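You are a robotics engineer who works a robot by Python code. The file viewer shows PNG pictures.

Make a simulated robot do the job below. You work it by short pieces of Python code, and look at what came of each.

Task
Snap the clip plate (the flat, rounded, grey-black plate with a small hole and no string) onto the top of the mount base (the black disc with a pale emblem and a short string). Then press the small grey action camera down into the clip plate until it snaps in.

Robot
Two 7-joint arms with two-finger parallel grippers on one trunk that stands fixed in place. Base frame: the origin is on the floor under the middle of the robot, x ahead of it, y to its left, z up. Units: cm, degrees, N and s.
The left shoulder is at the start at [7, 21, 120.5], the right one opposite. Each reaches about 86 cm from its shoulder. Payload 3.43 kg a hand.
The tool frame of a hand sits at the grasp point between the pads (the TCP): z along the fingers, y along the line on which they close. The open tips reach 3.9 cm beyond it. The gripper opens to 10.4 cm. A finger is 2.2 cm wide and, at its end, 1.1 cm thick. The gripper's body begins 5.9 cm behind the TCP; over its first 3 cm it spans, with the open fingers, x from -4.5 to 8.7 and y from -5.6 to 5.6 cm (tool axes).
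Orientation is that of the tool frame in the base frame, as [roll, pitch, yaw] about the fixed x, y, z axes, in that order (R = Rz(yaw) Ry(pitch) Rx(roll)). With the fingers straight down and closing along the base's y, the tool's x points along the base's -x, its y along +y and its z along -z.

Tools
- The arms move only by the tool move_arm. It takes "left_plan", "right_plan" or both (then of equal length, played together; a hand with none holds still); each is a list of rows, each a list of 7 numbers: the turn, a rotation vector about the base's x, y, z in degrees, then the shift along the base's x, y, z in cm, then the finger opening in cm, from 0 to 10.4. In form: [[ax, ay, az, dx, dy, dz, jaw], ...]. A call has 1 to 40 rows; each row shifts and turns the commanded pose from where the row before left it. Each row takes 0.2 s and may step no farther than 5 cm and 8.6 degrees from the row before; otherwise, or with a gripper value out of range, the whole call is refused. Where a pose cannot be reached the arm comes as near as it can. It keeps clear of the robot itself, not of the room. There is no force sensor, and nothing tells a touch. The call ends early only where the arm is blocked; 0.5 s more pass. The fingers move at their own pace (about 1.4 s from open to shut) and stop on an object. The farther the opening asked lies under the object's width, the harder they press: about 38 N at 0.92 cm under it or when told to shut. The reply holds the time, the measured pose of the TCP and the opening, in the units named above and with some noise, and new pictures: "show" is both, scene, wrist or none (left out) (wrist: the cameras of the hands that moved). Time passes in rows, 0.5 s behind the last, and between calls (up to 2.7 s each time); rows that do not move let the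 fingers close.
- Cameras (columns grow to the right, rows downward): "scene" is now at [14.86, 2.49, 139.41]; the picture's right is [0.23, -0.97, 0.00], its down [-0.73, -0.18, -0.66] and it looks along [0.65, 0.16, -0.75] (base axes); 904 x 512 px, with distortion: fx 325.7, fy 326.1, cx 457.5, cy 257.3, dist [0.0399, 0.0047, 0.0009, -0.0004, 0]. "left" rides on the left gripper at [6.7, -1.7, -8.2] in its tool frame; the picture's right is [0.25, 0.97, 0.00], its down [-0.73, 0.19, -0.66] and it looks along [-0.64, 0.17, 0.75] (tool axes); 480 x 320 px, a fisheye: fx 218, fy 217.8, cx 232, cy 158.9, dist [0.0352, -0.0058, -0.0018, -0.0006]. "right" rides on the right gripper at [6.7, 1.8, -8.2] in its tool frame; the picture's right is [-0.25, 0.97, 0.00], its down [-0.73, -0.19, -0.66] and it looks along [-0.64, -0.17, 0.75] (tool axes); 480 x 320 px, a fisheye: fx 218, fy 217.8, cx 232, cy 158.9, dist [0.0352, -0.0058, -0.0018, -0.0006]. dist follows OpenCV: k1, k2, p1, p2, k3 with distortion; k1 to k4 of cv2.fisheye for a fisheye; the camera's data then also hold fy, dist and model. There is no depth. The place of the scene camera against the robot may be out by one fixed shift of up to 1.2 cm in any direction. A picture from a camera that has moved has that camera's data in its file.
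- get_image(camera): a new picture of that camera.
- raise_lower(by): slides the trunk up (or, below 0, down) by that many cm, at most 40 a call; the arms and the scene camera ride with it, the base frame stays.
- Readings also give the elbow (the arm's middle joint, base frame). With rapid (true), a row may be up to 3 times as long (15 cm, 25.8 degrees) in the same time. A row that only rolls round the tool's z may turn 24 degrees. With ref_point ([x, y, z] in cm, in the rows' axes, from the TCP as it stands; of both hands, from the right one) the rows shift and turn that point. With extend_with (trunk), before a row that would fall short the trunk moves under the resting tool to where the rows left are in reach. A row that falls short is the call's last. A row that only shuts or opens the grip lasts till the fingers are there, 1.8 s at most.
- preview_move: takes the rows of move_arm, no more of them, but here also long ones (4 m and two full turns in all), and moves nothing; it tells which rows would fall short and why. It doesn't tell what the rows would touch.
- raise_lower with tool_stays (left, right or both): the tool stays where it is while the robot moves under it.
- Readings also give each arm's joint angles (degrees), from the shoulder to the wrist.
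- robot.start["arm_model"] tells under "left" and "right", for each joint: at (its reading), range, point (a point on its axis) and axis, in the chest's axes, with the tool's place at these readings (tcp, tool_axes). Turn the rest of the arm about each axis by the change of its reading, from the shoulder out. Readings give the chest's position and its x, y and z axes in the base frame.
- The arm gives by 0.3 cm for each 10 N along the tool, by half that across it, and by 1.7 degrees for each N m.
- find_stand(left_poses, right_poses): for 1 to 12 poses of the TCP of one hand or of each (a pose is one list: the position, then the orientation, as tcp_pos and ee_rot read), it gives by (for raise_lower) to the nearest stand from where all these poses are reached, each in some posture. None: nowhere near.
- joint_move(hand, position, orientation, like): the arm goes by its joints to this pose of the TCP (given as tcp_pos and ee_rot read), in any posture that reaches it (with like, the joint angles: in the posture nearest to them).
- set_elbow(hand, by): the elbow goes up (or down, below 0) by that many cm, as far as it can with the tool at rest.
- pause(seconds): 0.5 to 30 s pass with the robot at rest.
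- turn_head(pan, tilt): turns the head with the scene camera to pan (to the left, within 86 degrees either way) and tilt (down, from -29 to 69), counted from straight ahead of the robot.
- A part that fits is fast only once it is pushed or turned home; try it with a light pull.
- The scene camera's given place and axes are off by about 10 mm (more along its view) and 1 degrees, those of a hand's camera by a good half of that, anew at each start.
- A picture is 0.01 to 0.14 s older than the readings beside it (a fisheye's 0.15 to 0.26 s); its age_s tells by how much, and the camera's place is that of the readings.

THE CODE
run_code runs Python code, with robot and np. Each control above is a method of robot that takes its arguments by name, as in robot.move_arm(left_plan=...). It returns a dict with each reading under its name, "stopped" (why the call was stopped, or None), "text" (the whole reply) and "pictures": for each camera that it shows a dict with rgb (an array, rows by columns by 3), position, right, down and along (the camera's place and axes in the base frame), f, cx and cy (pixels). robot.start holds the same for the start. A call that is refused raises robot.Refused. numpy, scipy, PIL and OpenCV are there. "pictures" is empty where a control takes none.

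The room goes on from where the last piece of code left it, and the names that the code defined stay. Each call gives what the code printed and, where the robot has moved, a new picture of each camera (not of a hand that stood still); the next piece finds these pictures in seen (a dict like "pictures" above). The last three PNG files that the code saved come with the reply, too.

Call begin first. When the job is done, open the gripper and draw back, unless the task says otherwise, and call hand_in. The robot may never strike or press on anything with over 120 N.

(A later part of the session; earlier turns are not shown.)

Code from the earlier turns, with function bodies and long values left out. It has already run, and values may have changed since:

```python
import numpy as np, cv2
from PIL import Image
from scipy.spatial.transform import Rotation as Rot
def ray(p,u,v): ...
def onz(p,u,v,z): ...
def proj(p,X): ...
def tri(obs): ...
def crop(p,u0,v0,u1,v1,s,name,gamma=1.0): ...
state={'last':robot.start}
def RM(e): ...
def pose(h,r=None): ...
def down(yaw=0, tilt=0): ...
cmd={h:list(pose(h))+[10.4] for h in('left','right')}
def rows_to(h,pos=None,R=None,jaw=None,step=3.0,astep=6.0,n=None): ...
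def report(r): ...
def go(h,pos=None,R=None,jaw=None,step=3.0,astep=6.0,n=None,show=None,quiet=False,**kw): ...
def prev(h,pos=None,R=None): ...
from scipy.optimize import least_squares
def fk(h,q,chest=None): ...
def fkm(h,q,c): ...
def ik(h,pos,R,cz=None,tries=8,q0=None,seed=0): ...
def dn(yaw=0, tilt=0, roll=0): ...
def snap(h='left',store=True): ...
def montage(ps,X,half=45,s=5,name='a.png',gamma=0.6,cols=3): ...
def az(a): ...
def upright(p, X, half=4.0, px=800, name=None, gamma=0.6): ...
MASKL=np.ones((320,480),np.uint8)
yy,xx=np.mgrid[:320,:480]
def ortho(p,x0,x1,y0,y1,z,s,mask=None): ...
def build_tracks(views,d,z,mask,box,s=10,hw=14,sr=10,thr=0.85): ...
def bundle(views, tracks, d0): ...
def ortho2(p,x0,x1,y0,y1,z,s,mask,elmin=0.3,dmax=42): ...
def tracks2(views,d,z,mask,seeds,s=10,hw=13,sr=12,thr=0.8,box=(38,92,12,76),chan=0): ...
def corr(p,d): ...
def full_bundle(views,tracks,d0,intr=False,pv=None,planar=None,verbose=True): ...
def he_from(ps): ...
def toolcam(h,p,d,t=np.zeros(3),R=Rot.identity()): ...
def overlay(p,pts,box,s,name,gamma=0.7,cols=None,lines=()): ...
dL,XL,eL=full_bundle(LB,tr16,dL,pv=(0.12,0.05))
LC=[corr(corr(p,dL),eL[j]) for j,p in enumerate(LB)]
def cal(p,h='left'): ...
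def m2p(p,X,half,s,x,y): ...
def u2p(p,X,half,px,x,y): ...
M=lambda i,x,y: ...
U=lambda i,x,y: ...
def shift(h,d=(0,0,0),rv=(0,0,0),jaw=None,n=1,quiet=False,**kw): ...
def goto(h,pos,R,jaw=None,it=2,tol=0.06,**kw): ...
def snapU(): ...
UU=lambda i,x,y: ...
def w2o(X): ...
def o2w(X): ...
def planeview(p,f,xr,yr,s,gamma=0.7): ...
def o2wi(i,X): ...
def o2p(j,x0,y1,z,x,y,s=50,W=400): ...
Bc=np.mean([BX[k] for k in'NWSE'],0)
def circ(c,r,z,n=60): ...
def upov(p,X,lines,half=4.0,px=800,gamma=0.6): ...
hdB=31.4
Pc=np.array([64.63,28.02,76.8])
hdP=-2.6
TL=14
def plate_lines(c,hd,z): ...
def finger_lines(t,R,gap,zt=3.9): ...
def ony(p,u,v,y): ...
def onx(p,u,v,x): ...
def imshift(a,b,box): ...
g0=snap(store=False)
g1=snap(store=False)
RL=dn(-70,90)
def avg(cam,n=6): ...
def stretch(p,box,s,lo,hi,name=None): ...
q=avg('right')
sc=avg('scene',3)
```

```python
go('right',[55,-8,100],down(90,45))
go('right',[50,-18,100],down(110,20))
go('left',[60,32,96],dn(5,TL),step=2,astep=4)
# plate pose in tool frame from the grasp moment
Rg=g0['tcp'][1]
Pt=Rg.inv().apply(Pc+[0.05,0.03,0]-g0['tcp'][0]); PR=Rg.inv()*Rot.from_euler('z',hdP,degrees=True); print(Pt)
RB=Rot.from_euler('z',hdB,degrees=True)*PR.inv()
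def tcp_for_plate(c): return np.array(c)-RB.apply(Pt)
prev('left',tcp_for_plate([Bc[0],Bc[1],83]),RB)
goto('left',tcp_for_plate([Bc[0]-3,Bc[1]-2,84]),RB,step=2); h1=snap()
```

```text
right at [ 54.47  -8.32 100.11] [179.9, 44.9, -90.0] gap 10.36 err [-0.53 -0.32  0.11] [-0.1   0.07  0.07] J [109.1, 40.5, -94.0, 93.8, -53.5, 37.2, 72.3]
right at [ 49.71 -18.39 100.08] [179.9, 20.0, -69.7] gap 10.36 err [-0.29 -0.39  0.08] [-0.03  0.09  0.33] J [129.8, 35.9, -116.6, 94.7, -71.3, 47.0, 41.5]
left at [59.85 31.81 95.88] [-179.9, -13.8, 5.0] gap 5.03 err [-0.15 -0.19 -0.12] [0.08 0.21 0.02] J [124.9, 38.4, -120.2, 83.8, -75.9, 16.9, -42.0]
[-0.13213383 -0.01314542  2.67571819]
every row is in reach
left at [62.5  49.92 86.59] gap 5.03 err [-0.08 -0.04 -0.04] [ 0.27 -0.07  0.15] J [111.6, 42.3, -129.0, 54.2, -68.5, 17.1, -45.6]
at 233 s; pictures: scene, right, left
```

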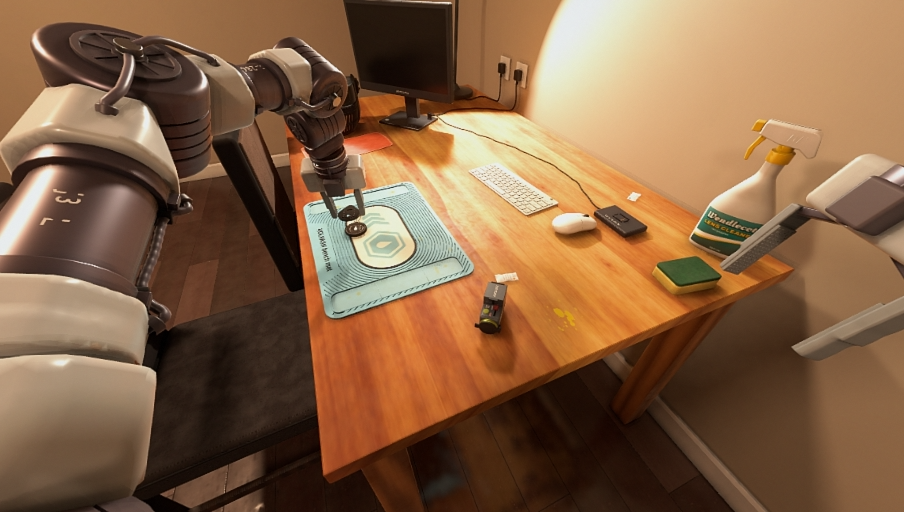

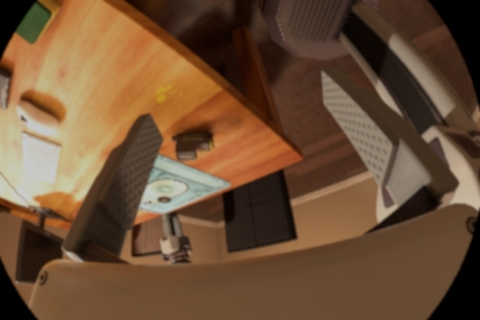

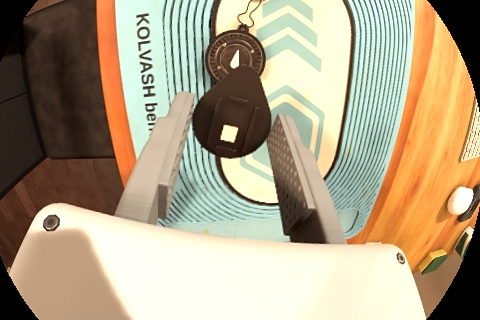

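```python
ZM=float(np.median(XL[:,2])); BOX=(48,84,34,70); SM=12
refs=[ortho2(LC[j],*BOX,ZM,SM,MASKL,elmin=0.5,dmax=30) for j in(0,7,10,11,12,13,14,15)]
def hp(g): return cv2.GaussianBlur(g,(0,0),0.9)
RG=[hp(r[0][...,0].astype(np.float32)) for r in refs]; RMk=[cv2.erode(r[1],np.ones((27,27),np.uint8),borderValue=0) for r in refs]
gx,gy=np.meshgrid(np.arange(BOX[0],BOX[1],1/SM),np.arange(BOX[3],BOX[2],-1/SM))
def segd(px,py,a,b):
    a=np.array(a);b=np.array(b);d=b-a;t=np.clip(((px-a[0])*d[0]+(py-a[1])*d[1])/(d@d),0,1);return np.hypot(px-a[0]-t*d[0],py-a[1]-t*d[1])
flat=((segd(gx,gy,(63.3,43.2),(72,51.5))<6.3)|(segd(gx,gy,(50.5,48.8),(63.5,62))<1.0))&(np.hypot(gx-Bc[0],gy-Bc[1])>4.4)&(segd(gx,gy,(68,53.5),(72.7,55.2))>2.2)
KP=[]
order=[4,5,6,3,7,2,1,0]
for i in order:
    pts=cv2.goodFeaturesToTrack(RG[i],60,0.03,10,mask=(RMk[i]*flat).astype(np.uint8),blockSize=9)
    if pts is None: continue
    for u,v in pts[:,0].astype(int):
        if all(np.hypot(u-a,v-b)>11 for a,b,_ in KP): KP.append((u,v,i))
print(len(KP))
def locate(p,mask,hw=12,sr=5,verbose=True,c0=None):
    c=c0 or cal(p); base=c; e=np.zeros(6)
    for it in range(2):
        im,m=ortho2(c,*BOX,ZM,SM,mask,elmin=0.4,dmax=32); g=hp(im[...,0].astype(np.float32)); m=cv2.erode(m,np.ones((2*hw+3,)*2,np.uint8),borderValue=0)
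        X=[];UVs=[]
        for u,v,i in KP:
            if not m[v,u] or min(u,v)<hw+sr: continue
            Wn=g[v-hw-sr:v+hw+sr+1,u-hw-sr:u+hw+sr+1]
            if Wn.shape!=(2*(hw+sr)+1,)*2: continue
            cc_=cv2.matchTemplate(Wn,RG[i][v-hw:v+hw+1,u-hw:u+hw+1],cv2.TM_CCOEFF_NORMED); b,a=np.unravel_index(cc_.argmax(),cc_.shape)
            if cc_[b,a]<0.8 or min(a,b)==0 or max(a,b)==2*sr: continue
            da=0.5*(cc_[b,a-1]-cc_[b,a+1])/(cc_[b,a-1]-2*cc_[b,a]+cc_[b,a+1]); db=0.5*(cc_[b-1,a]-cc_[b+1,a])/(cc_[b-1,a]-2*cc_[b,a]+cc_[b+1,a])
            X.append([BOX[0]+u/SM,BOX[3]-v/SM,ZM]); UVs.append(proj(c,[BOX[0]+(u+a+da-sr)/SM,BOX[3]-(v+b+db-sr)/SM,ZM])[0])
        if len(X)<5: print('locate: few',len(X)); return c
        X=np.array(X);UVs=np.array(UVs)
        o=least_squares(lambda e:np.r_[((proj(corr(base,e),X)-UVs)/0.4).ravel(),e[:3]/0.25,e[3:]/0.2],e,loss='soft_l1'); e=o.x; c=corr(base,e)
    if verbose: print('locate n',len(X),'rms',np.median(np.linalg.norm(proj(c,X)-UVs,axis=1)).round(2),'e',e.round(2))
    c['e']=e
    return c
def tool_of(c,h='left'):
    tc=toolcam(h,c,dL); A=Rot.from_matrix(np.stack([c['right'],c['down'],c['along']],1)); B=Rot.from_matrix(np.stack([tc['right'],tc['down'],tc['along']],1))
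    R=A*B.inv(); return np.array(c['position'])-R.apply(tc['position']),R
def mask_with(poly):
    m=MASKL.copy(); cv2.fillPoly(m,[np.array(poly)],0); return m
MASKP=np.ones((320,480),np.uint8); MASKP[np.hypot(xx-232,yy-159)>232]=0
cv2.fillPoly(MASKP,[np.array([(0,320),(10,255),(42,200),(110,212),(150,120),(172,88),(200,92),(235,60),(262,66),(278,112),(296,116),(330,175),(350,238),(410,245),(435,320)])],0)
c1=locate(h1,MASKP); print(tool_of(c1)[0],h1['tcp'][0])
# plate outline fit
def plate_outline(r=2.4,rt=0.78,L=3.58):
    d=L-rt; al=np.arccos((r-rt)/d); pts=[];nr=[]
    for a in np.linspace(al,2*np.pi-al,50): pts.append([r*np.cos(a),r*np.sin(a),0]); nr.append([np.cos(a),np.sin(a),0])
    for s in(1,-1):
        n=np.array([np.cos(al),s*np.sin(al),0])
        for t in np.linspace(.1,.9,9): pts.append((r*n)*(1-t)+(np.array([d,0,0])+rt*n)*t); nr.append(n)
    for a in np.linspace(-al,al,10): pts.append([d+rt*np.cos(a),rt*np.sin(a),0]); nr.append([np.cos(a),np.sin(a),0])
    return np.array(pts),np.array(nr)
from scipy.ndimage import map_coordinates
def edges(p,X,N,rng=4,sign=1,thr=6,chan=None):
    g=p.get('f32',p['rgb']).astype(np.float32); g=g.mean(2) if chan is None else g[...,chan]
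    a=proj(p,X); n=proj(p,X+0.02*N)-a; n/=np.linalg.norm(n,axis=1)[:,None]
    s=np.arange(-rng,rng+.01,0.25); Q=a[:,None,:]+s[None,:,None]*n[:,None,:]
    I=map_coordinates(g,[Q[...,1],Q[...,0]],order=3); D=np.gradient(I,axis=1)*4*sign
    k=D.argmax(1); ok=(D.max(1)>thr)&(k>0)&(k<len(s)-1)
    return a+s[k][:,None]*n,n,ok
def fit_plate(c,pos,R,free=(1,1,1,0,0,1),shape=False,rng=4,verbose=True):
    x=np.zeros(9); sig=np.r_[np.where(free[:3],0.5,1e-3),np.where(free[3:],5,1e-2),[0.2 if shape else 1e-3]*3]
    def model(x):
        P,N=plate_outline(*(PS+x[6:])); Rr=R*Rot.from_rotvec(x[3:6],degrees=True); return pos+R.apply(x[:3])+Rr.apply(P),Rr.apply(N),Rr
    for it in range(3):
        X,N,_=model(x); q,n,ok=edges(c,X,N,rng if it==0 else 2)
        o=least_squares(lambda x:np.r_[(((proj(c,model(x)[0])-q)*n).sum(1)/0.3)[ok],x/sig],x,loss='soft_l1'); x=o.x
    if verbose: print('plate n',ok.sum(),'res',np.median(np.abs(o.fun[:ok.sum()])*.3).round(2),x.round(2))
    return pos+R.apply(x[:3]),model(x)[2],x
PS=np.array([2.4,0.78,3.58])
for j in range(6): fit_plate(LC[j],Pc,Rot.from_euler('z',hdP,degrees=True),free=(1,1,0,0,0,1),shape=True)
for g in(g0,g1,h1): fit_plate(toolcam('left',g,dL),Pt,PR)
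```

```text
52
locate n 15 rms 0.24 e [-0.05 -0.06  0.11  0.04 -0.05 -0.02]
[62.57399365 49.9242236  86.56933461] [62.52 49.91 86.57]
plate n 76 res 0.13 [ 0.01  0.    0.   -0.   -0.   -0.76  0.02  0.14 -0.02]
plate n 75 res 0.23 [ 0.04 -0.07  0.    0.    0.   -0.51  0.04  0.14 -0.01]
plate n 73 res 0.18 [ 0.07 -0.06 -0.    0.   -0.   -0.81  0.03  0.11 -0.03]
plate n 73 res 0.23 [ 0.   -0.13  0.    0.    0.   -0.43  0.06  0.15 -0.03]
plate n 75 res 0.23 [ 0.01  0.03  0.   -0.    0.   -1.07  0.04  0.07 -0.02]
plate n 77 res 0.26 [-0.09  0.03  0.   -0.   -0.   -4.1   0.02  0.35 -0.01]
plate n 74 res 0.23 [ 0.04  0.    0.01 -0.   -0.   -0.76  0.    0.   -0.  ]
plate n 76 res 0.23 [ 0.03  0.   -0.01 -0.    0.   -0.79  0.    0.   -0.  ]
plate n 72 res 0.2 [ 0.03  0.01 -0.01  0.   -0.   -1.24  0.    0.   -0.  ]
at 233 s; pictures: none, as the robot has not moved
```

```python
Pt2,PR2,_=fit_plate(toolcam('left',h1,dL),Pt,PR)
def plate_now(show=None):
    p=snap(store=False); c=locate(p,MASKP); t,R=tool_of(c)
    pt,pr,x=fit_plate(toolcam('left',p,dL),Pt2,PR2,verbose=False)
    w=t+R.apply(pt); Rw=R*pr
    print('plate rel base',(w-[Bc[0],Bc[1],0]).round(2),'rpy',Rw.as_euler('xyz',degrees=True).round(1),'slip',x[:6].round(2),'cmd',cmd['left'][0].round(2),'read',p['tcp'][0])
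    if show: overlay(c,[],(170,30,300,175),7,show,0.6,lines=[(circ(Bc,2.6,77.05),(0,255,0)),(circ(Bc,2.6,76.3),(0,160,255))]+plate_lines(w,Rw.as_euler('xyz',degrees=True)[2],w[2])[:1])
    return w,Rw,c
RB=Rot.from_euler('z',hdB,degrees=True)*PR2.inv(); Pt=Pt2
goto('left',tcp_for_plate([Bc[0]-2.5,Bc[1]-1.5,79.5]),RB,step=1.5); w,Rw,c=plate_now('a.png')
goto('left',tcp_for_plate([Bc[0],Bc[1],78.3]),RB,step=1.0); w,Rw,c=plate_now('b.png')
```

```text
plate n 72 res 0.2 [ 0.03  0.01 -0.01  0.   -0.   -1.24  0.    0.   -0.  ]
left at [63.03 50.35 82.08] gap 5.03 err [-0.04 -0.07 -0.06] [0.11 0.19 0.  ] J [105.0, 41.9, -125.7, 49.9, -66.3, 15.4, -46.2]
locate n 14 rms 0.18 e [-0.02 -0.02  0.02 -0.01 -0.04 -0.13]
plate rel base [-2.51 -1.46 79.56] rpy [ 0.2  0.1 29. ] slip [ 0.01  0.    0.01 -0.    0.   -2.37] cmd [63.1  50.46 82.3 ] read [63.02 50.37 82.09]
left at [65.72 51.96 80.91] gap 5.03 err [ 0.15  0.04 -0.03] [0.08 0.05 0.18] J [96.6, 31.4, -131.4, 24.0, -64.1, 29.5, -55.0]
locate n 13 rms 0.27 e [-0.07 -0.13  0.01  0.09 -0.03  0.07]
plate rel base [1.500e-01 3.000e-02 7.827e+01] rpy [ 0.2 -0.  31.4] slip [-0.01  0.02  0.03  0.   -0.    0.03] cmd [65.74 52.01 81.03] read [65.7  51.99 80.95]
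at 239 s; pictures: scene, left, a.png, b.png
```

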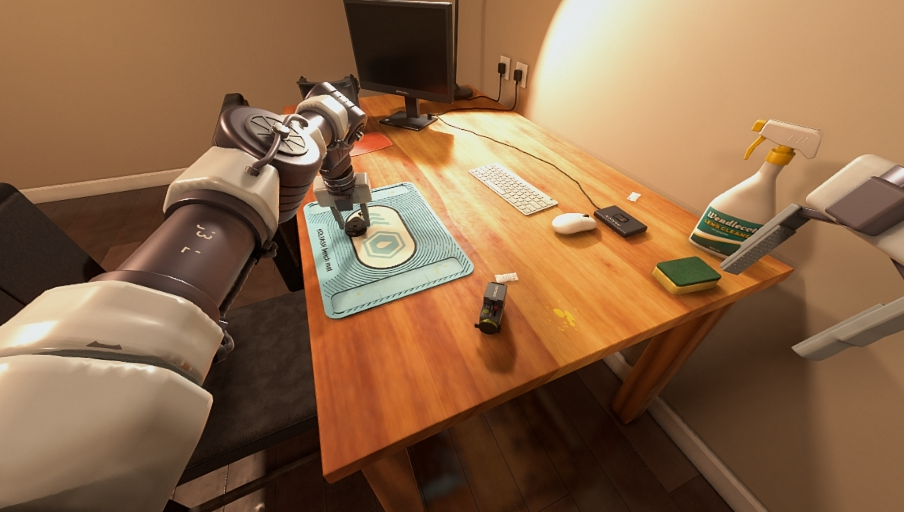

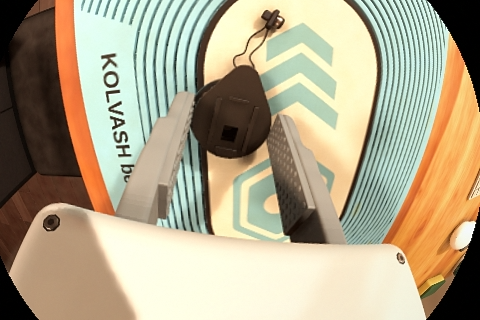

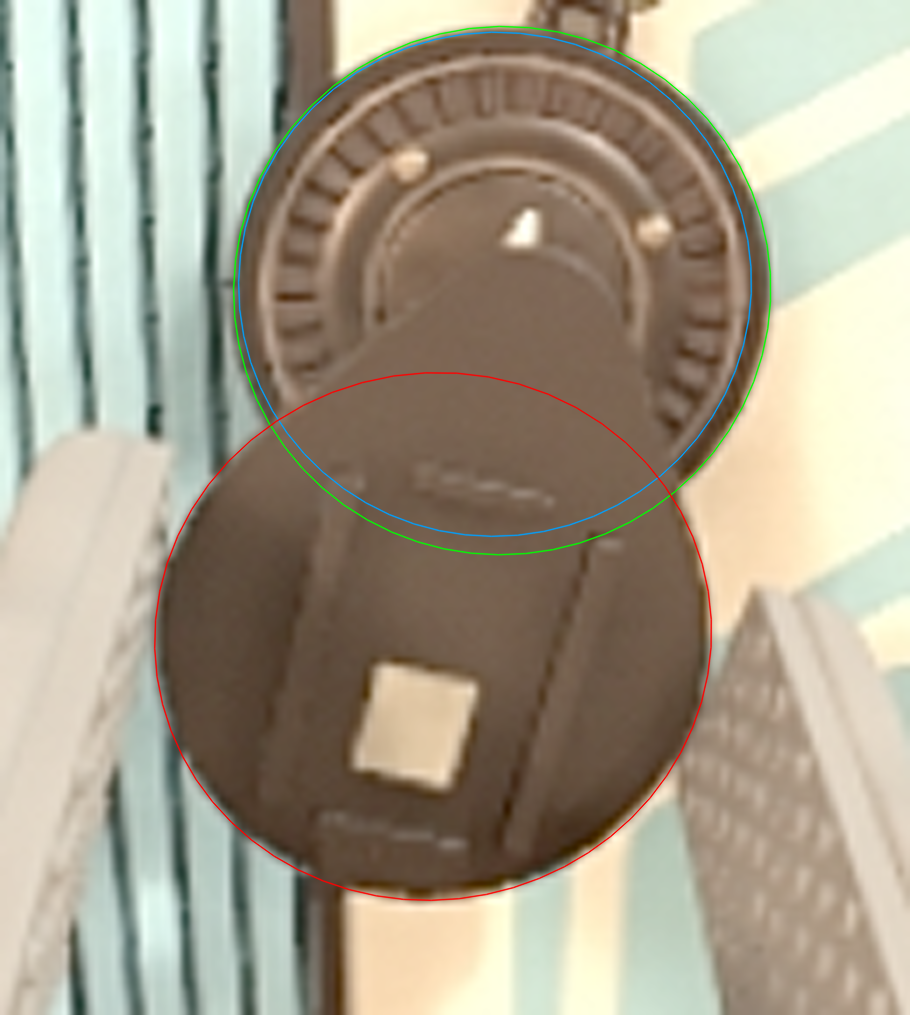

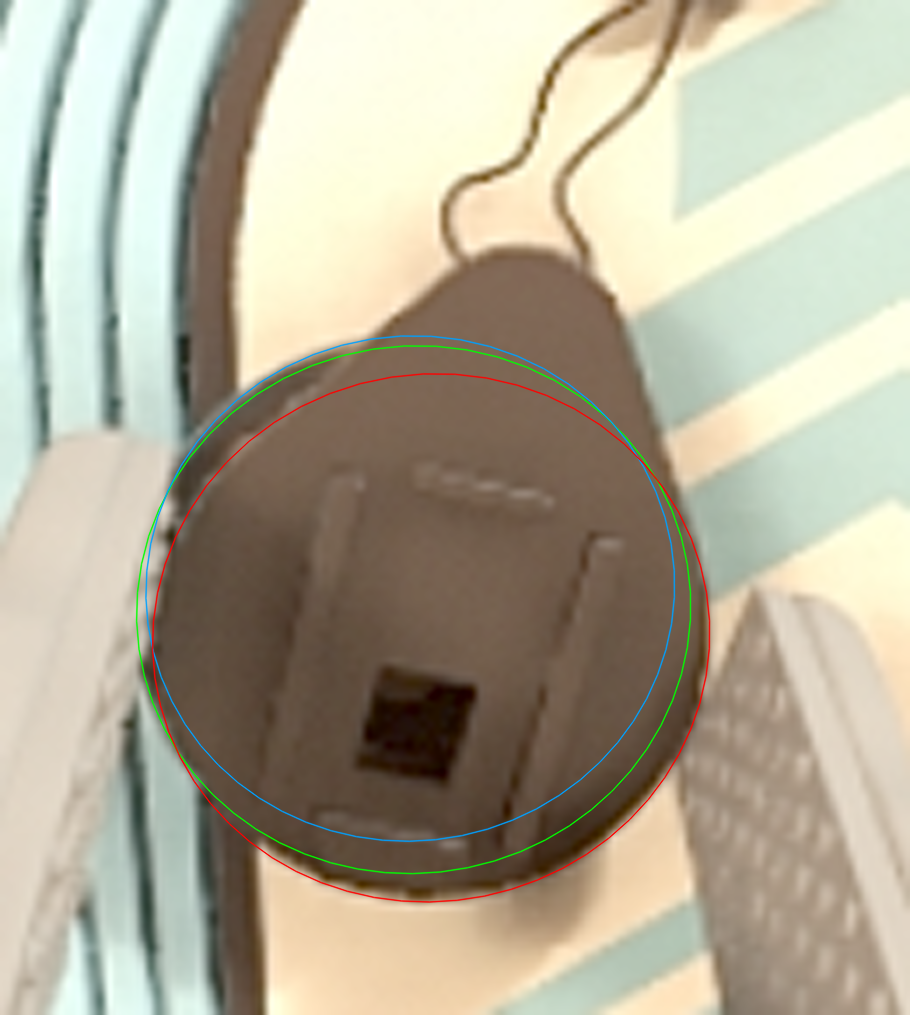

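```python
np.set_printoptions(suppress=True)
shift('left',[-0.13,-0.03,-0.35],n=2,quiet=True); w,Rw,c=plate_now()
for i in range(4):
    e=np.r_[Bc[:2]-w[:2],0]*(0.7 if w[2]>77.65 else 0); e[np.abs(e)<0.025]=0
    shift('left',e+[0,0,-0.17],n=2,quiet=True); w,Rw,c=plate_now('a.png')
```

```text
locate n 13 rms 0.22 e [ 0.11 -0.25  0.06  0.05 -0.12 -0.06]
plate rel base [ 0.01  0.02 77.92] rpy [ 0.3 -0.2 31.6] slip [-0.    0.    0.02  0.   -0.    0.26] cmd [65.61 51.98 80.68] read [65.47 51.81 80.55]
locate n 13 rms 0.27 e [-0.02 -0.18 -0.02  0.09 -0.16 -0.02]
plate rel base [ 0.08 -0.06 77.75] rpy [ 0.3 -0.  31.8] slip [-0.02 -0.01 -0.02  0.   -0.    0.41] cmd [65.61 51.98 80.51] read [65.52 51.8  80.46]
locate n 13 rms 0.22 e [ 0.03 -0.19  0.18  0.19  0.03  0.02]
plate rel base [-0.01 -0.02 77.78] rpy [ 0.2 -0.1 31.5] slip [ 0.    0.01  0.04  0.   -0.    0.19] cmd [65.55 52.02 80.34] read [65.46 52.01 80.38]
locate n 13 rms 0.19 e [ 0.03 -0.17  0.11  0.18  0.02  0.02]
plate rel base [-0.02 -0.02 77.75] rpy [ 0.1 -0.2 31.6] slip [-0.01 -0.    0.01  0.   -0.    0.36] cmd [65.55 52.02 80.17] read [65.45 52.02 80.38]
locate n 13 rms 0.24 e [-0.04 -0.17 -0.08  0.03 -0.03  0.1 ]
plate rel base [ 0.01  0.07 77.79] rpy [ 0.3 -0.2 31.6] slip [ 0.01  0.01  0.06  0.   -0.    0.17] cmd [65.55 52.02 80.  ] read [65.59 51.99 80.47]
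at 245 s; pictures: scene, left, a.png
```

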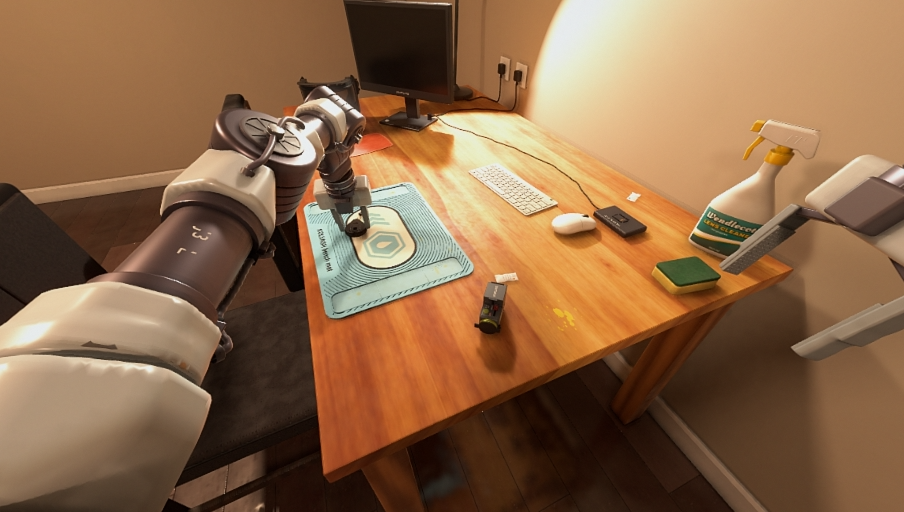

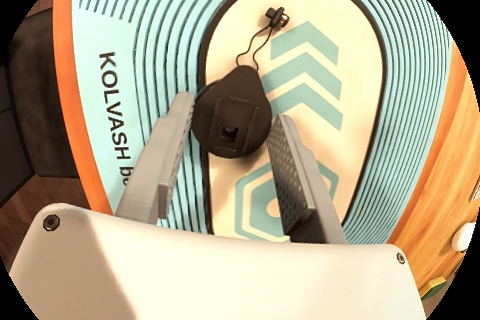

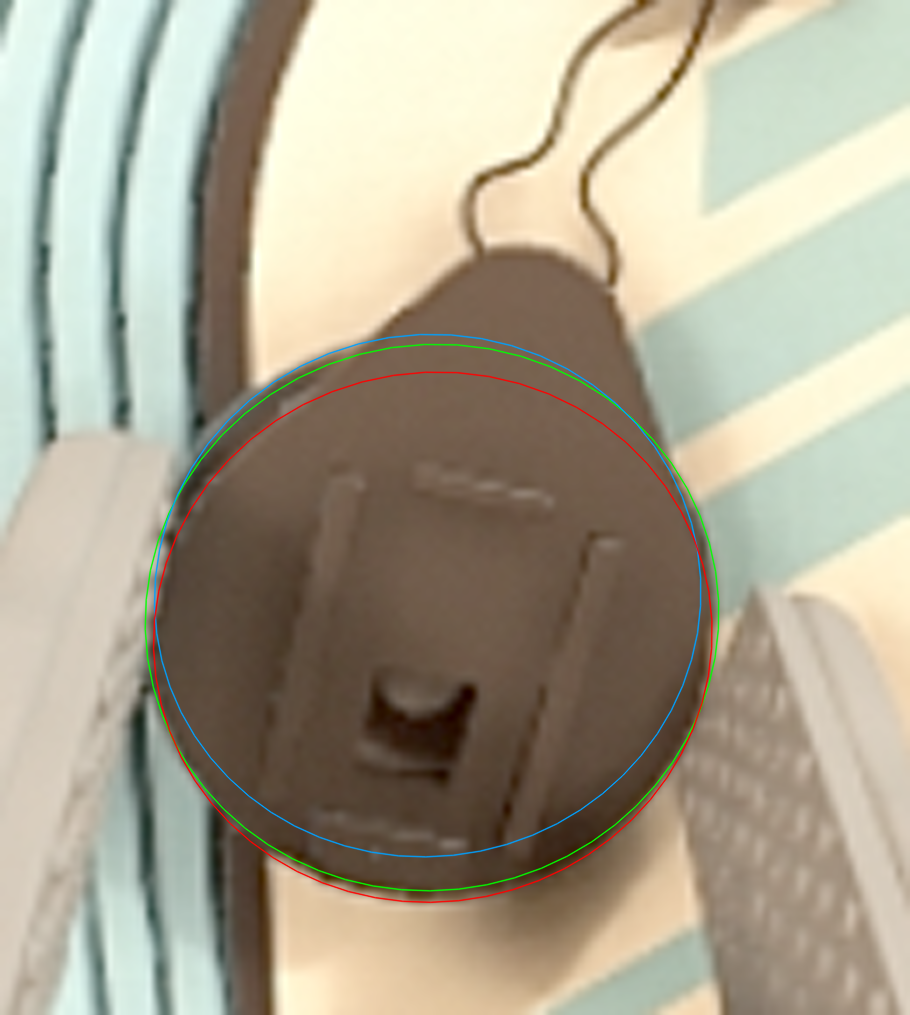

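```python
for i in range(4):
    shift('left',[0,0,-0.17],n=2,quiet=True); w,Rw,c=plate_now('a.png')
    if w[2]<77.62: break
```

```text
locate n 13 rms 0.25 e [-0.04 -0.16 -0.07  0.04 -0.03  0.11]
plate rel base [-0.01  0.04 77.77] rpy [ 0.3 -0.4 31.7] slip [ 0.    0.    0.05  0.   -0.    0.26] cmd [65.55 52.02 79.83] read [65.56 51.97 80.47]
locate n 13 rms 0.23 e [-0.06 -0.13 -0.06  0.03 -0.03  0.11]
plate rel base [-0.02  0.02 77.78] rpy [ 0.2 -0.6 31.7] slip [ 0.01  0.01  0.06  0.   -0.    0.22] cmd [65.55 52.02 79.66] read [65.54 51.94 80.46]
locate n 13 rms 0.29 e [-0.05 -0.15 -0.02  0.07 -0.06  0.01]
plate rel base [-0.01  0.02 77.81] rpy [ 0.3 -0.6 31.5] slip [ 0.03  0.03  0.1   0.   -0.   -0.01] cmd [65.55 52.02 79.49] read [65.48 51.88 80.37]
locate n 13 rms 0.26 e [-0.02 -0.13 -0.1   0.06 -0.07  0.02]
plate rel base [ 0.03 -0.   77.8 ] rpy [ 0.3 -0.6 31.6] slip [ 0.02  0.03  0.11  0.   -0.    0.08] cmd [65.55 52.02 79.32] read [65.51 51.85 80.38]
at 249 s; pictures: scene, a.png
```

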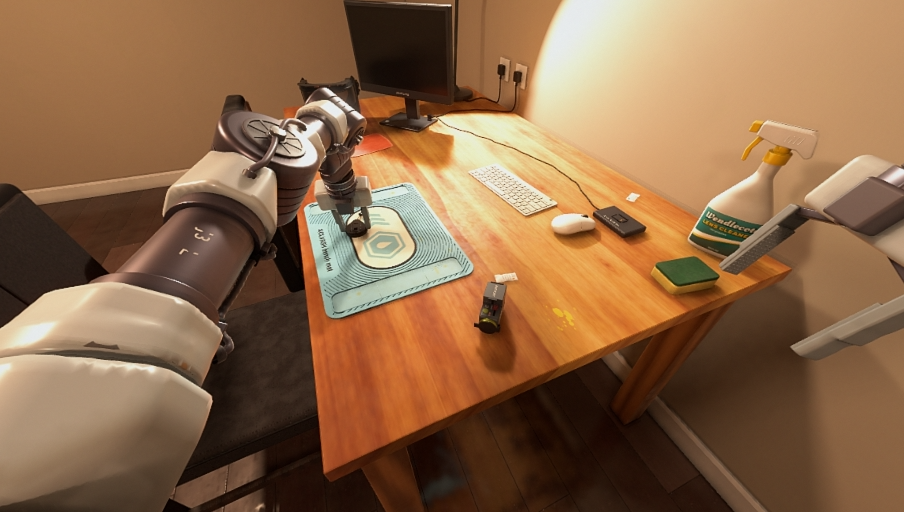

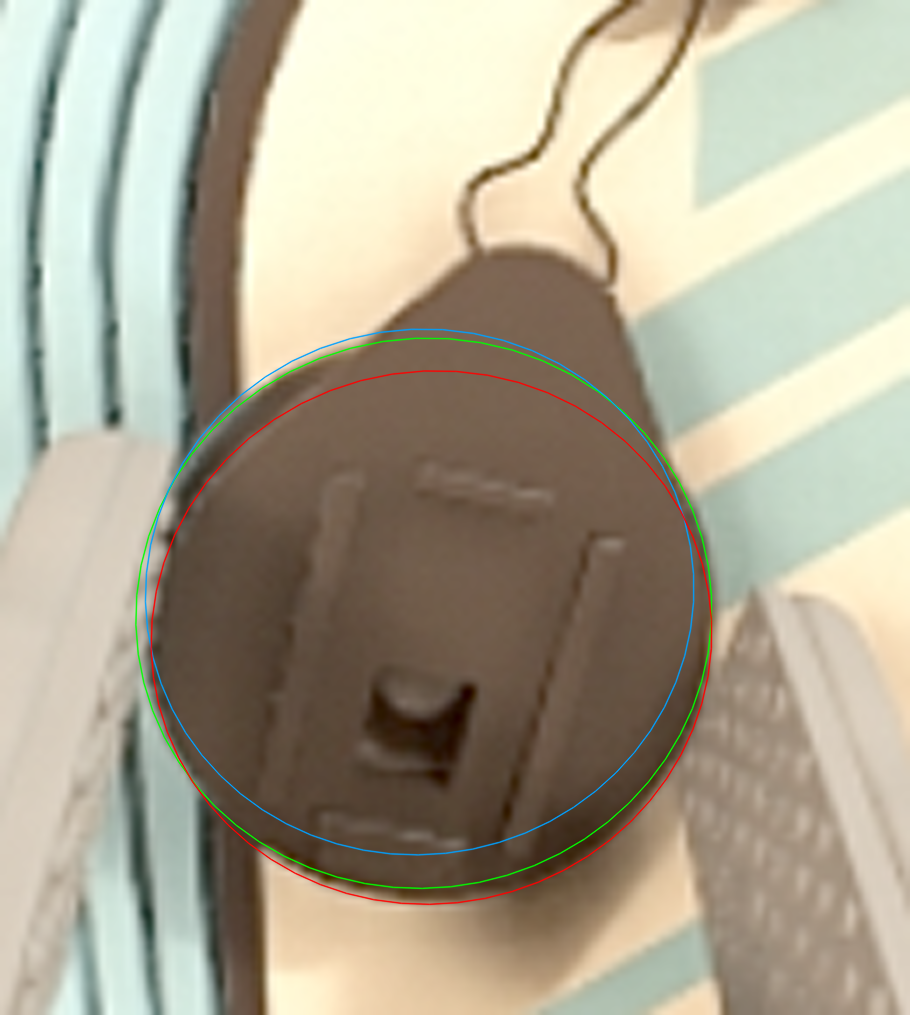

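```python
shift('left',[0,0,1.15],n=4,quiet=True); w,Rw,c=plate_now(); ca=c
sa=robot.get_image(camera='scene')['pictures']['scene']
shift('left',[0,0,0.8],n=4,quiet=True); w,Rw,c=plate_now('a.png'); cb=c
sb=robot.get_image(camera='scene')['pictures']['scene']
Image.fromarray(np.hstack([stretch(s,(330,200,385,250),10,0,200) for s in(sa,sb)])).save('b.png')
Image.fromarray(np.hstack([stretch(s,(180,0,300,170),5,0,200) for s in(ca,cb)])).save('c.png')
```

```text
locate n 13 rms 0.25 e [-0.05 -0.13 -0.06  0.03 -0.13  0.03]
plate rel base [ 0.03 -0.   77.85] rpy [ 0.3 -0.3 31.2] slip [ 0.02  0.03  0.11 -0.   -0.   -0.16] cmd [65.55 52.02 80.47] read [65.52 51.8  80.46]
locate n 13 rms 0.24 e [-0.02 -0.08 -0.18  0.19 -0.08 -0.03]
plate rel base [-0.06  0.1  78.48] rpy [ 0.2 -0.  31.5] slip [ 0.    0.01  0.05  0.   -0.    0.08] cmd [65.55 52.02 81.27] read [65.33 52.06 81.06]
at 253 s; pictures: scene, left, a.png, b.png, c.png
```

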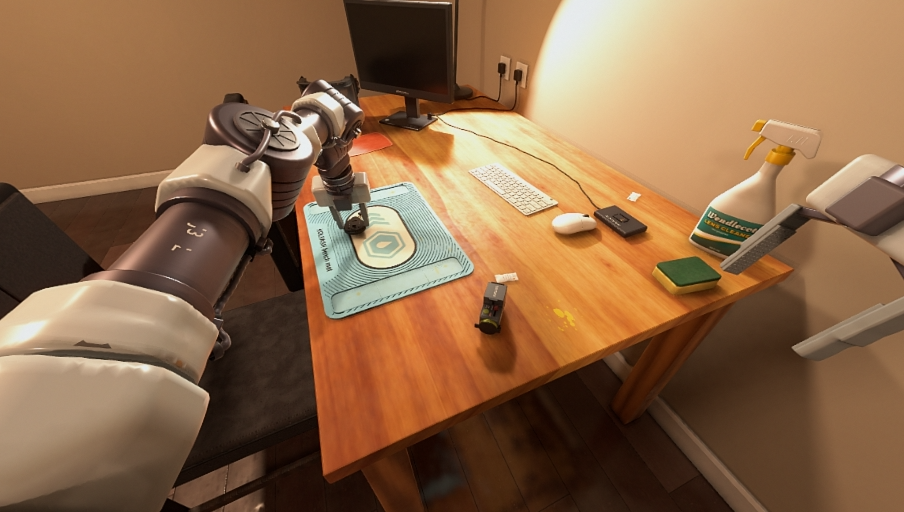

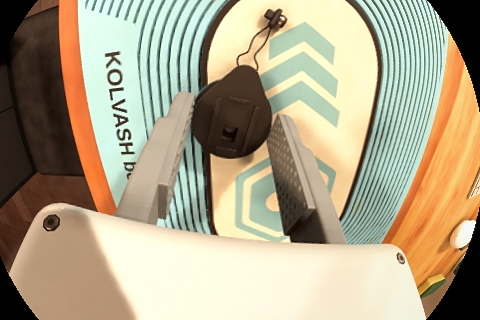

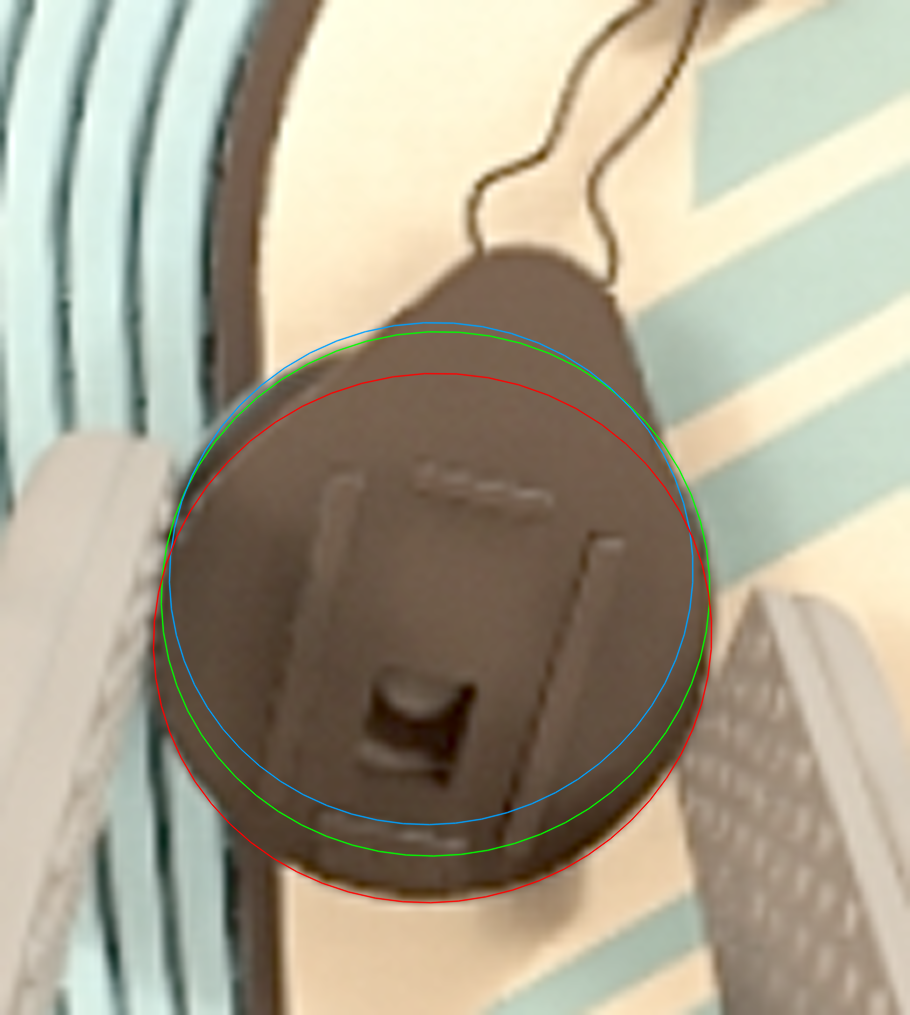

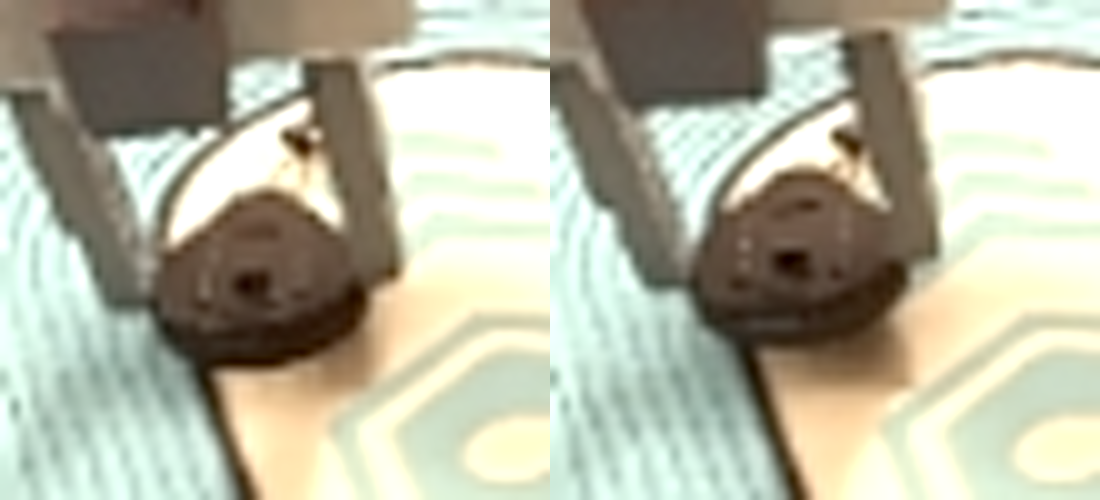

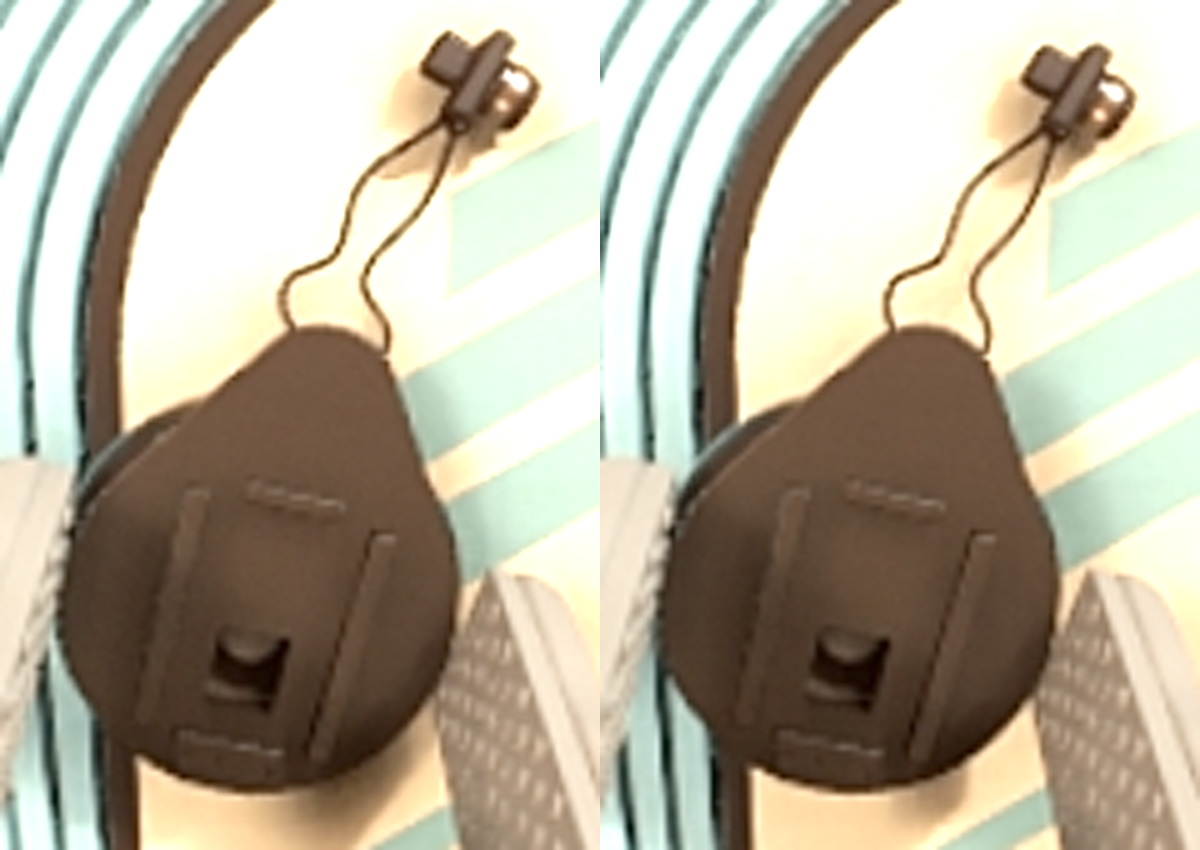

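```python
shift('left',[0,0,-0.6],n=3,quiet=True); shift('left',[0,0,-0.35],n=3,quiet=True); w,Rw,c=plate_now()
go('left',jaw=5.6); shift('left',[0,0,0.3],n=2); go('left',jaw=7.0)
shift('left',[-0.5,-0.3,3],step=1.5)
go('left',jaw=10.4)
AV=[snap(store=False)]
```

```text
locate n 13 rms 0.21 e [ 0.05 -0.21  0.09 -0.01  0.04  0.02]
plate rel base [-0.08  0.06 77.8 ] rpy [ 0.3 -0.3 31.7] slip [ 0.    0.    0.05  0.   -0.    0.27] cmd [65.55 52.02 80.32] read [65.54 51.95 80.39]
left at [65.58 51.84 80.08] [-179.9, -13.6, 32.7] gap 5.59 err [ 0.03 -0.18 -0.24] [0.09 0.54 0.16] J [95.8, 31.8, -130.0, 24.5, -64.2, 28.2, -55.2]
left at [65.61 51.99 80.42] [-179.9, -13.6, 32.7] gap 5.59 err [ 0.06 -0.03 -0.2 ] [0.09 0.54 0.16] J [96.0, 31.3, -131.3, 23.6, -64.0, 29.7, -55.1]
left at [65.44 51.74 80.32] [-179.9, -14.0, 32.7] gap 7.0 err [-0.11 -0.28 -0.3 ] [0.31 0.21 0.16] J [96.4, 32.8, -127.8, 26.0, -64.9, 25.8, -55.6]
left at [65.   51.69 83.43] [-179.9, -14.0, 32.7] gap 7.0 err [-0.05 -0.03 -0.19] [0.31 0.21 0.16] J [100.8, 34.8, -125.7, 30.6, -68.8, 22.6, -56.2]
left at [65.01 51.72 83.4 ] [-179.9, -13.9, 32.7] gap 10.4 err [-0.04  0.   -0.22] [0.25 0.29 0.16] J [100.7, 34.5, -126.1, 30.0, -68.8, 23.1, -56.4]
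at 260 s; pictures: scene, left
```

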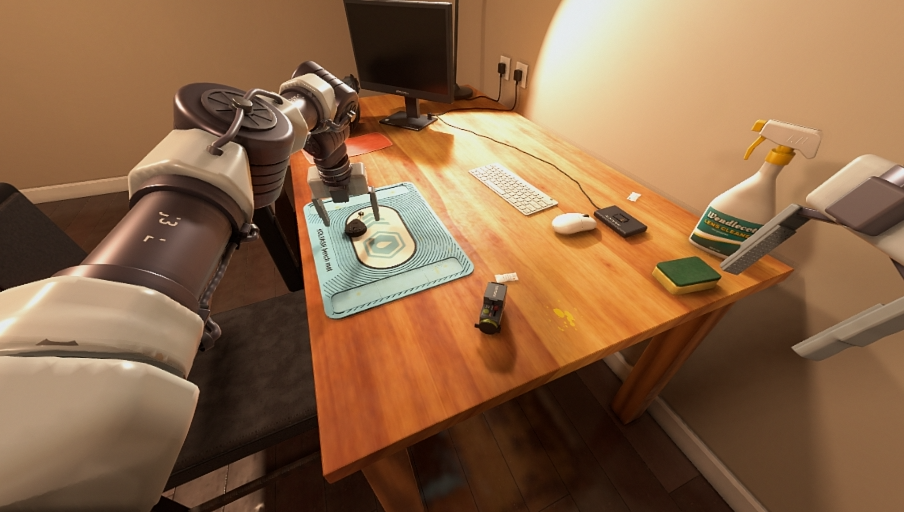

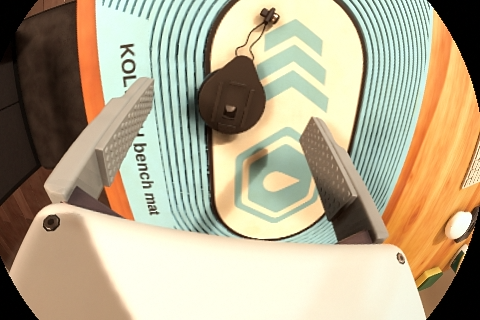

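```python
AV=[avg('left',3)]
go('left',[65.5,52,85],dn(30,20,0)); AV.append(avg('left',3))
go('left',[65.5,52,85],dn(30,20,75),astep=8); AV.append(avg('left',3))
go('left',[65.5,52,85],dn(30,20,0),astep=8)
go('left',[65.5,52,85],dn(30,20,-85),astep=8); AV.append(avg('left',3))
go('left',[62,52,85],down(-30,25),astep=8); AV.append(avg('left',3))
go('left',[60.5,54.5,81.5],down(-22,37)); AV.append(avg('left',3))
AC=[locate(p,MASKL) for p in AV]
ims=[upright(c,[Bc[0],Bc[1],77.6],half=4,px=600,gamma=0.55) for c in AC[2:]]
Image.fromarray(np.vstack([np.hstack(ims[:2]),np.hstack(ims[2:])])).save('a.png')
```

```text
left at [65.37 52.01 84.73] [-179.6, -19.4, 30.0] gap 10.4 err [-0.13  0.01 -0.27] [0.03 0.71 0.13] J [104.0, 42.0, -119.4, 45.0, -66.4, 10.1, -53.7]
left at [65.35 51.93 84.8 ] [-160.5, -5.3, -45.7] gap 10.4 err [-0.15 -0.07 -0.2 ] [-0.07 -0.25  0.18] J [107.5, 42.2, -127.4, 49.7, -61.7, 13.4, -123.2]
left at [65.47 51.9  84.71] [180.0, -19.9, 30.2] gap 10.4 err [-0.03 -0.1  -0.29] [-0.05  0.09  0.2 ] J [100.5, 43.0, -106.9, 42.1, -71.5, 2.4, -59.4]
left at [65.34 52.02 84.74] [160.4, -1.3, 115.0] gap 10.4 err [-0.16  0.02 -0.26] [-0.51  0.13 -0.29] J [94.2, 42.5, -85.1, 34.5, -78.1, -11.4, 14.6]
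left at [61.92 51.91 84.72] [-179.7, 25.4, 150.2] gap 10.4 err [-0.08 -0.09 -0.28] [-0.43 -0.21  0.07] J [89.6, 50.4, -72.1, 30.0, -82.5, 4.5, 39.2]
left at [60.39 54.29 81.45] [-179.6, 37.1, 158.1] gap 10.4 err [-0.11 -0.21 -0.05] [-0.33  0.03 -0.14] J [70.8, 65.6, -61.1, 56.7, -64.2, 8.3, 56.3]
locate n 24 rms 0.47 e [-0.05  0.04 -0.06  0.01  0.01 -0.04]
locate n 30 rms 0.36 e [-0.    0.15 -0.1   0.05  0.05  0.02]
locate n 36 rms 0.22 e [-0.17  0.05  0.03  0.02 -0.16 -0.05]
locate n 23 rms 0.16 e [-0.05  0.08 -0.21  0.11  0.11  0.11]
locate n 25 rms 0.29 e [ 0.13 -0.01  0.    0.09  0.09 -0.09]
locate n 7 rms 0.21 e [-0.13  0.29  0.    0.   -0.03 -0.04]
at 282 s; pictures: scene, left, a.png
```

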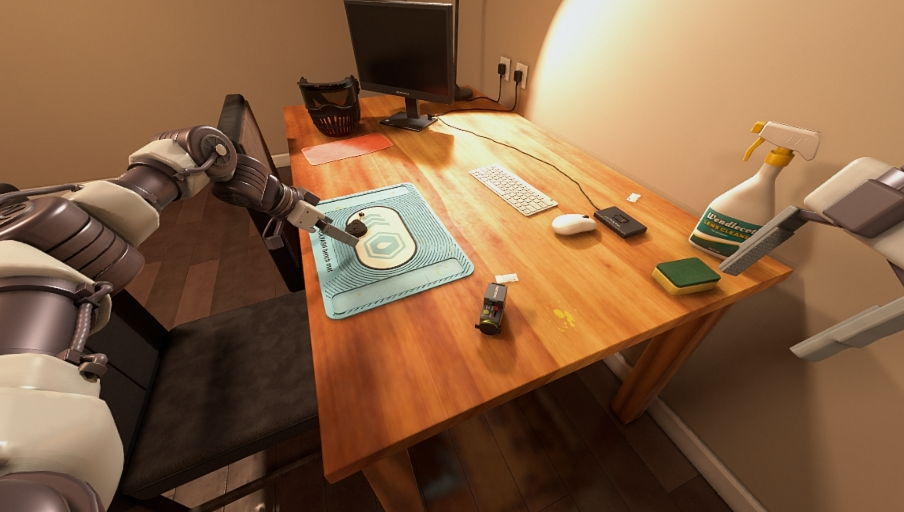

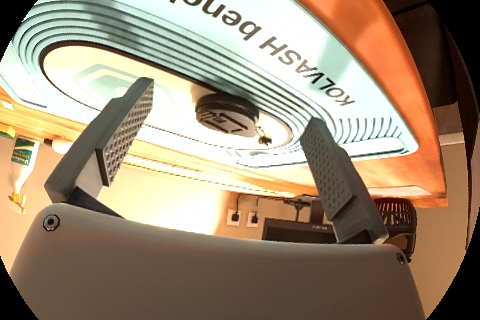

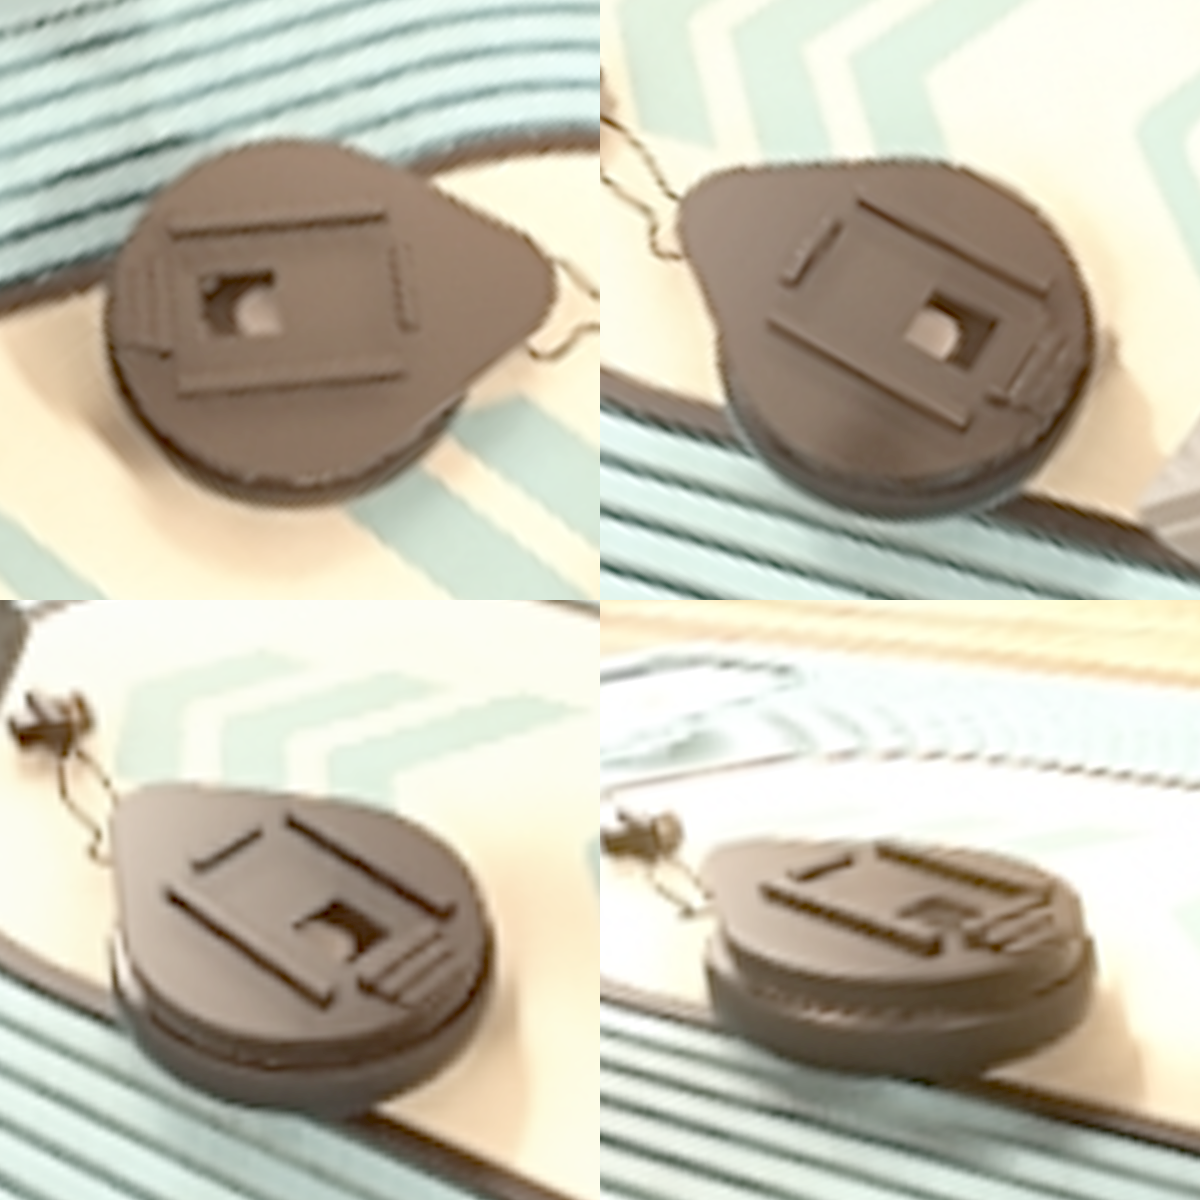

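```python
def plview(c,cen,hd,z,half=3.0,s=66,lo=10,hi=150):
    Rz=Rot.from_euler('z',hd,degrees=True)
    gx,gy=np.meshgrid(np.arange(-half,half,1/s),np.arange(half,-half,-1/s))
    W=np.array([cen[0],cen[1],z])+Rz.apply(np.stack([gx.ravel(),gy.ravel(),0*gx.ravel()],1))
    uv=proj(c,W).reshape(gx.shape+(2,)).astype(np.float32)
    im=cv2.remap(c.get('f32',c['rgb']).astype(np.float32),uv[...,0],uv[...,1],cv2.INTER_CUBIC)
    m=np.median(im[int(half*s*.7):int(half*s*1.3),int(half*s*.7):int(half*s*1.3)])
    return (np.clip(im/m/2.0,0,1)*255).astype(np.uint8)
def mark(im,pts,half,s,col=(0,255,0)):
    im=im.copy()
    for x,y in pts: cv2.circle(im,(int(round((x+half)*s*16)),int(round((half-y)*s*16))),24,col,-1,cv2.LINE_AA,4)
    return im
Sc=np.array([Bc[0]-0.05,Bc[1]+0.03,77.7]); hdS=31.5
rect=[(x,y) for x in(-1.5,1.5) for y in(-1,1)]+[(0,0)]
ims=[mark(plview(c,Sc,hdS,77.7),rect,3.0,66) for c in AC]
Image.fromarray(np.vstack([np.hstack(ims[:3]),np.hstack(ims[3:])])).save('a.png')
```

```text
at 282 s; pictures: a.png
```

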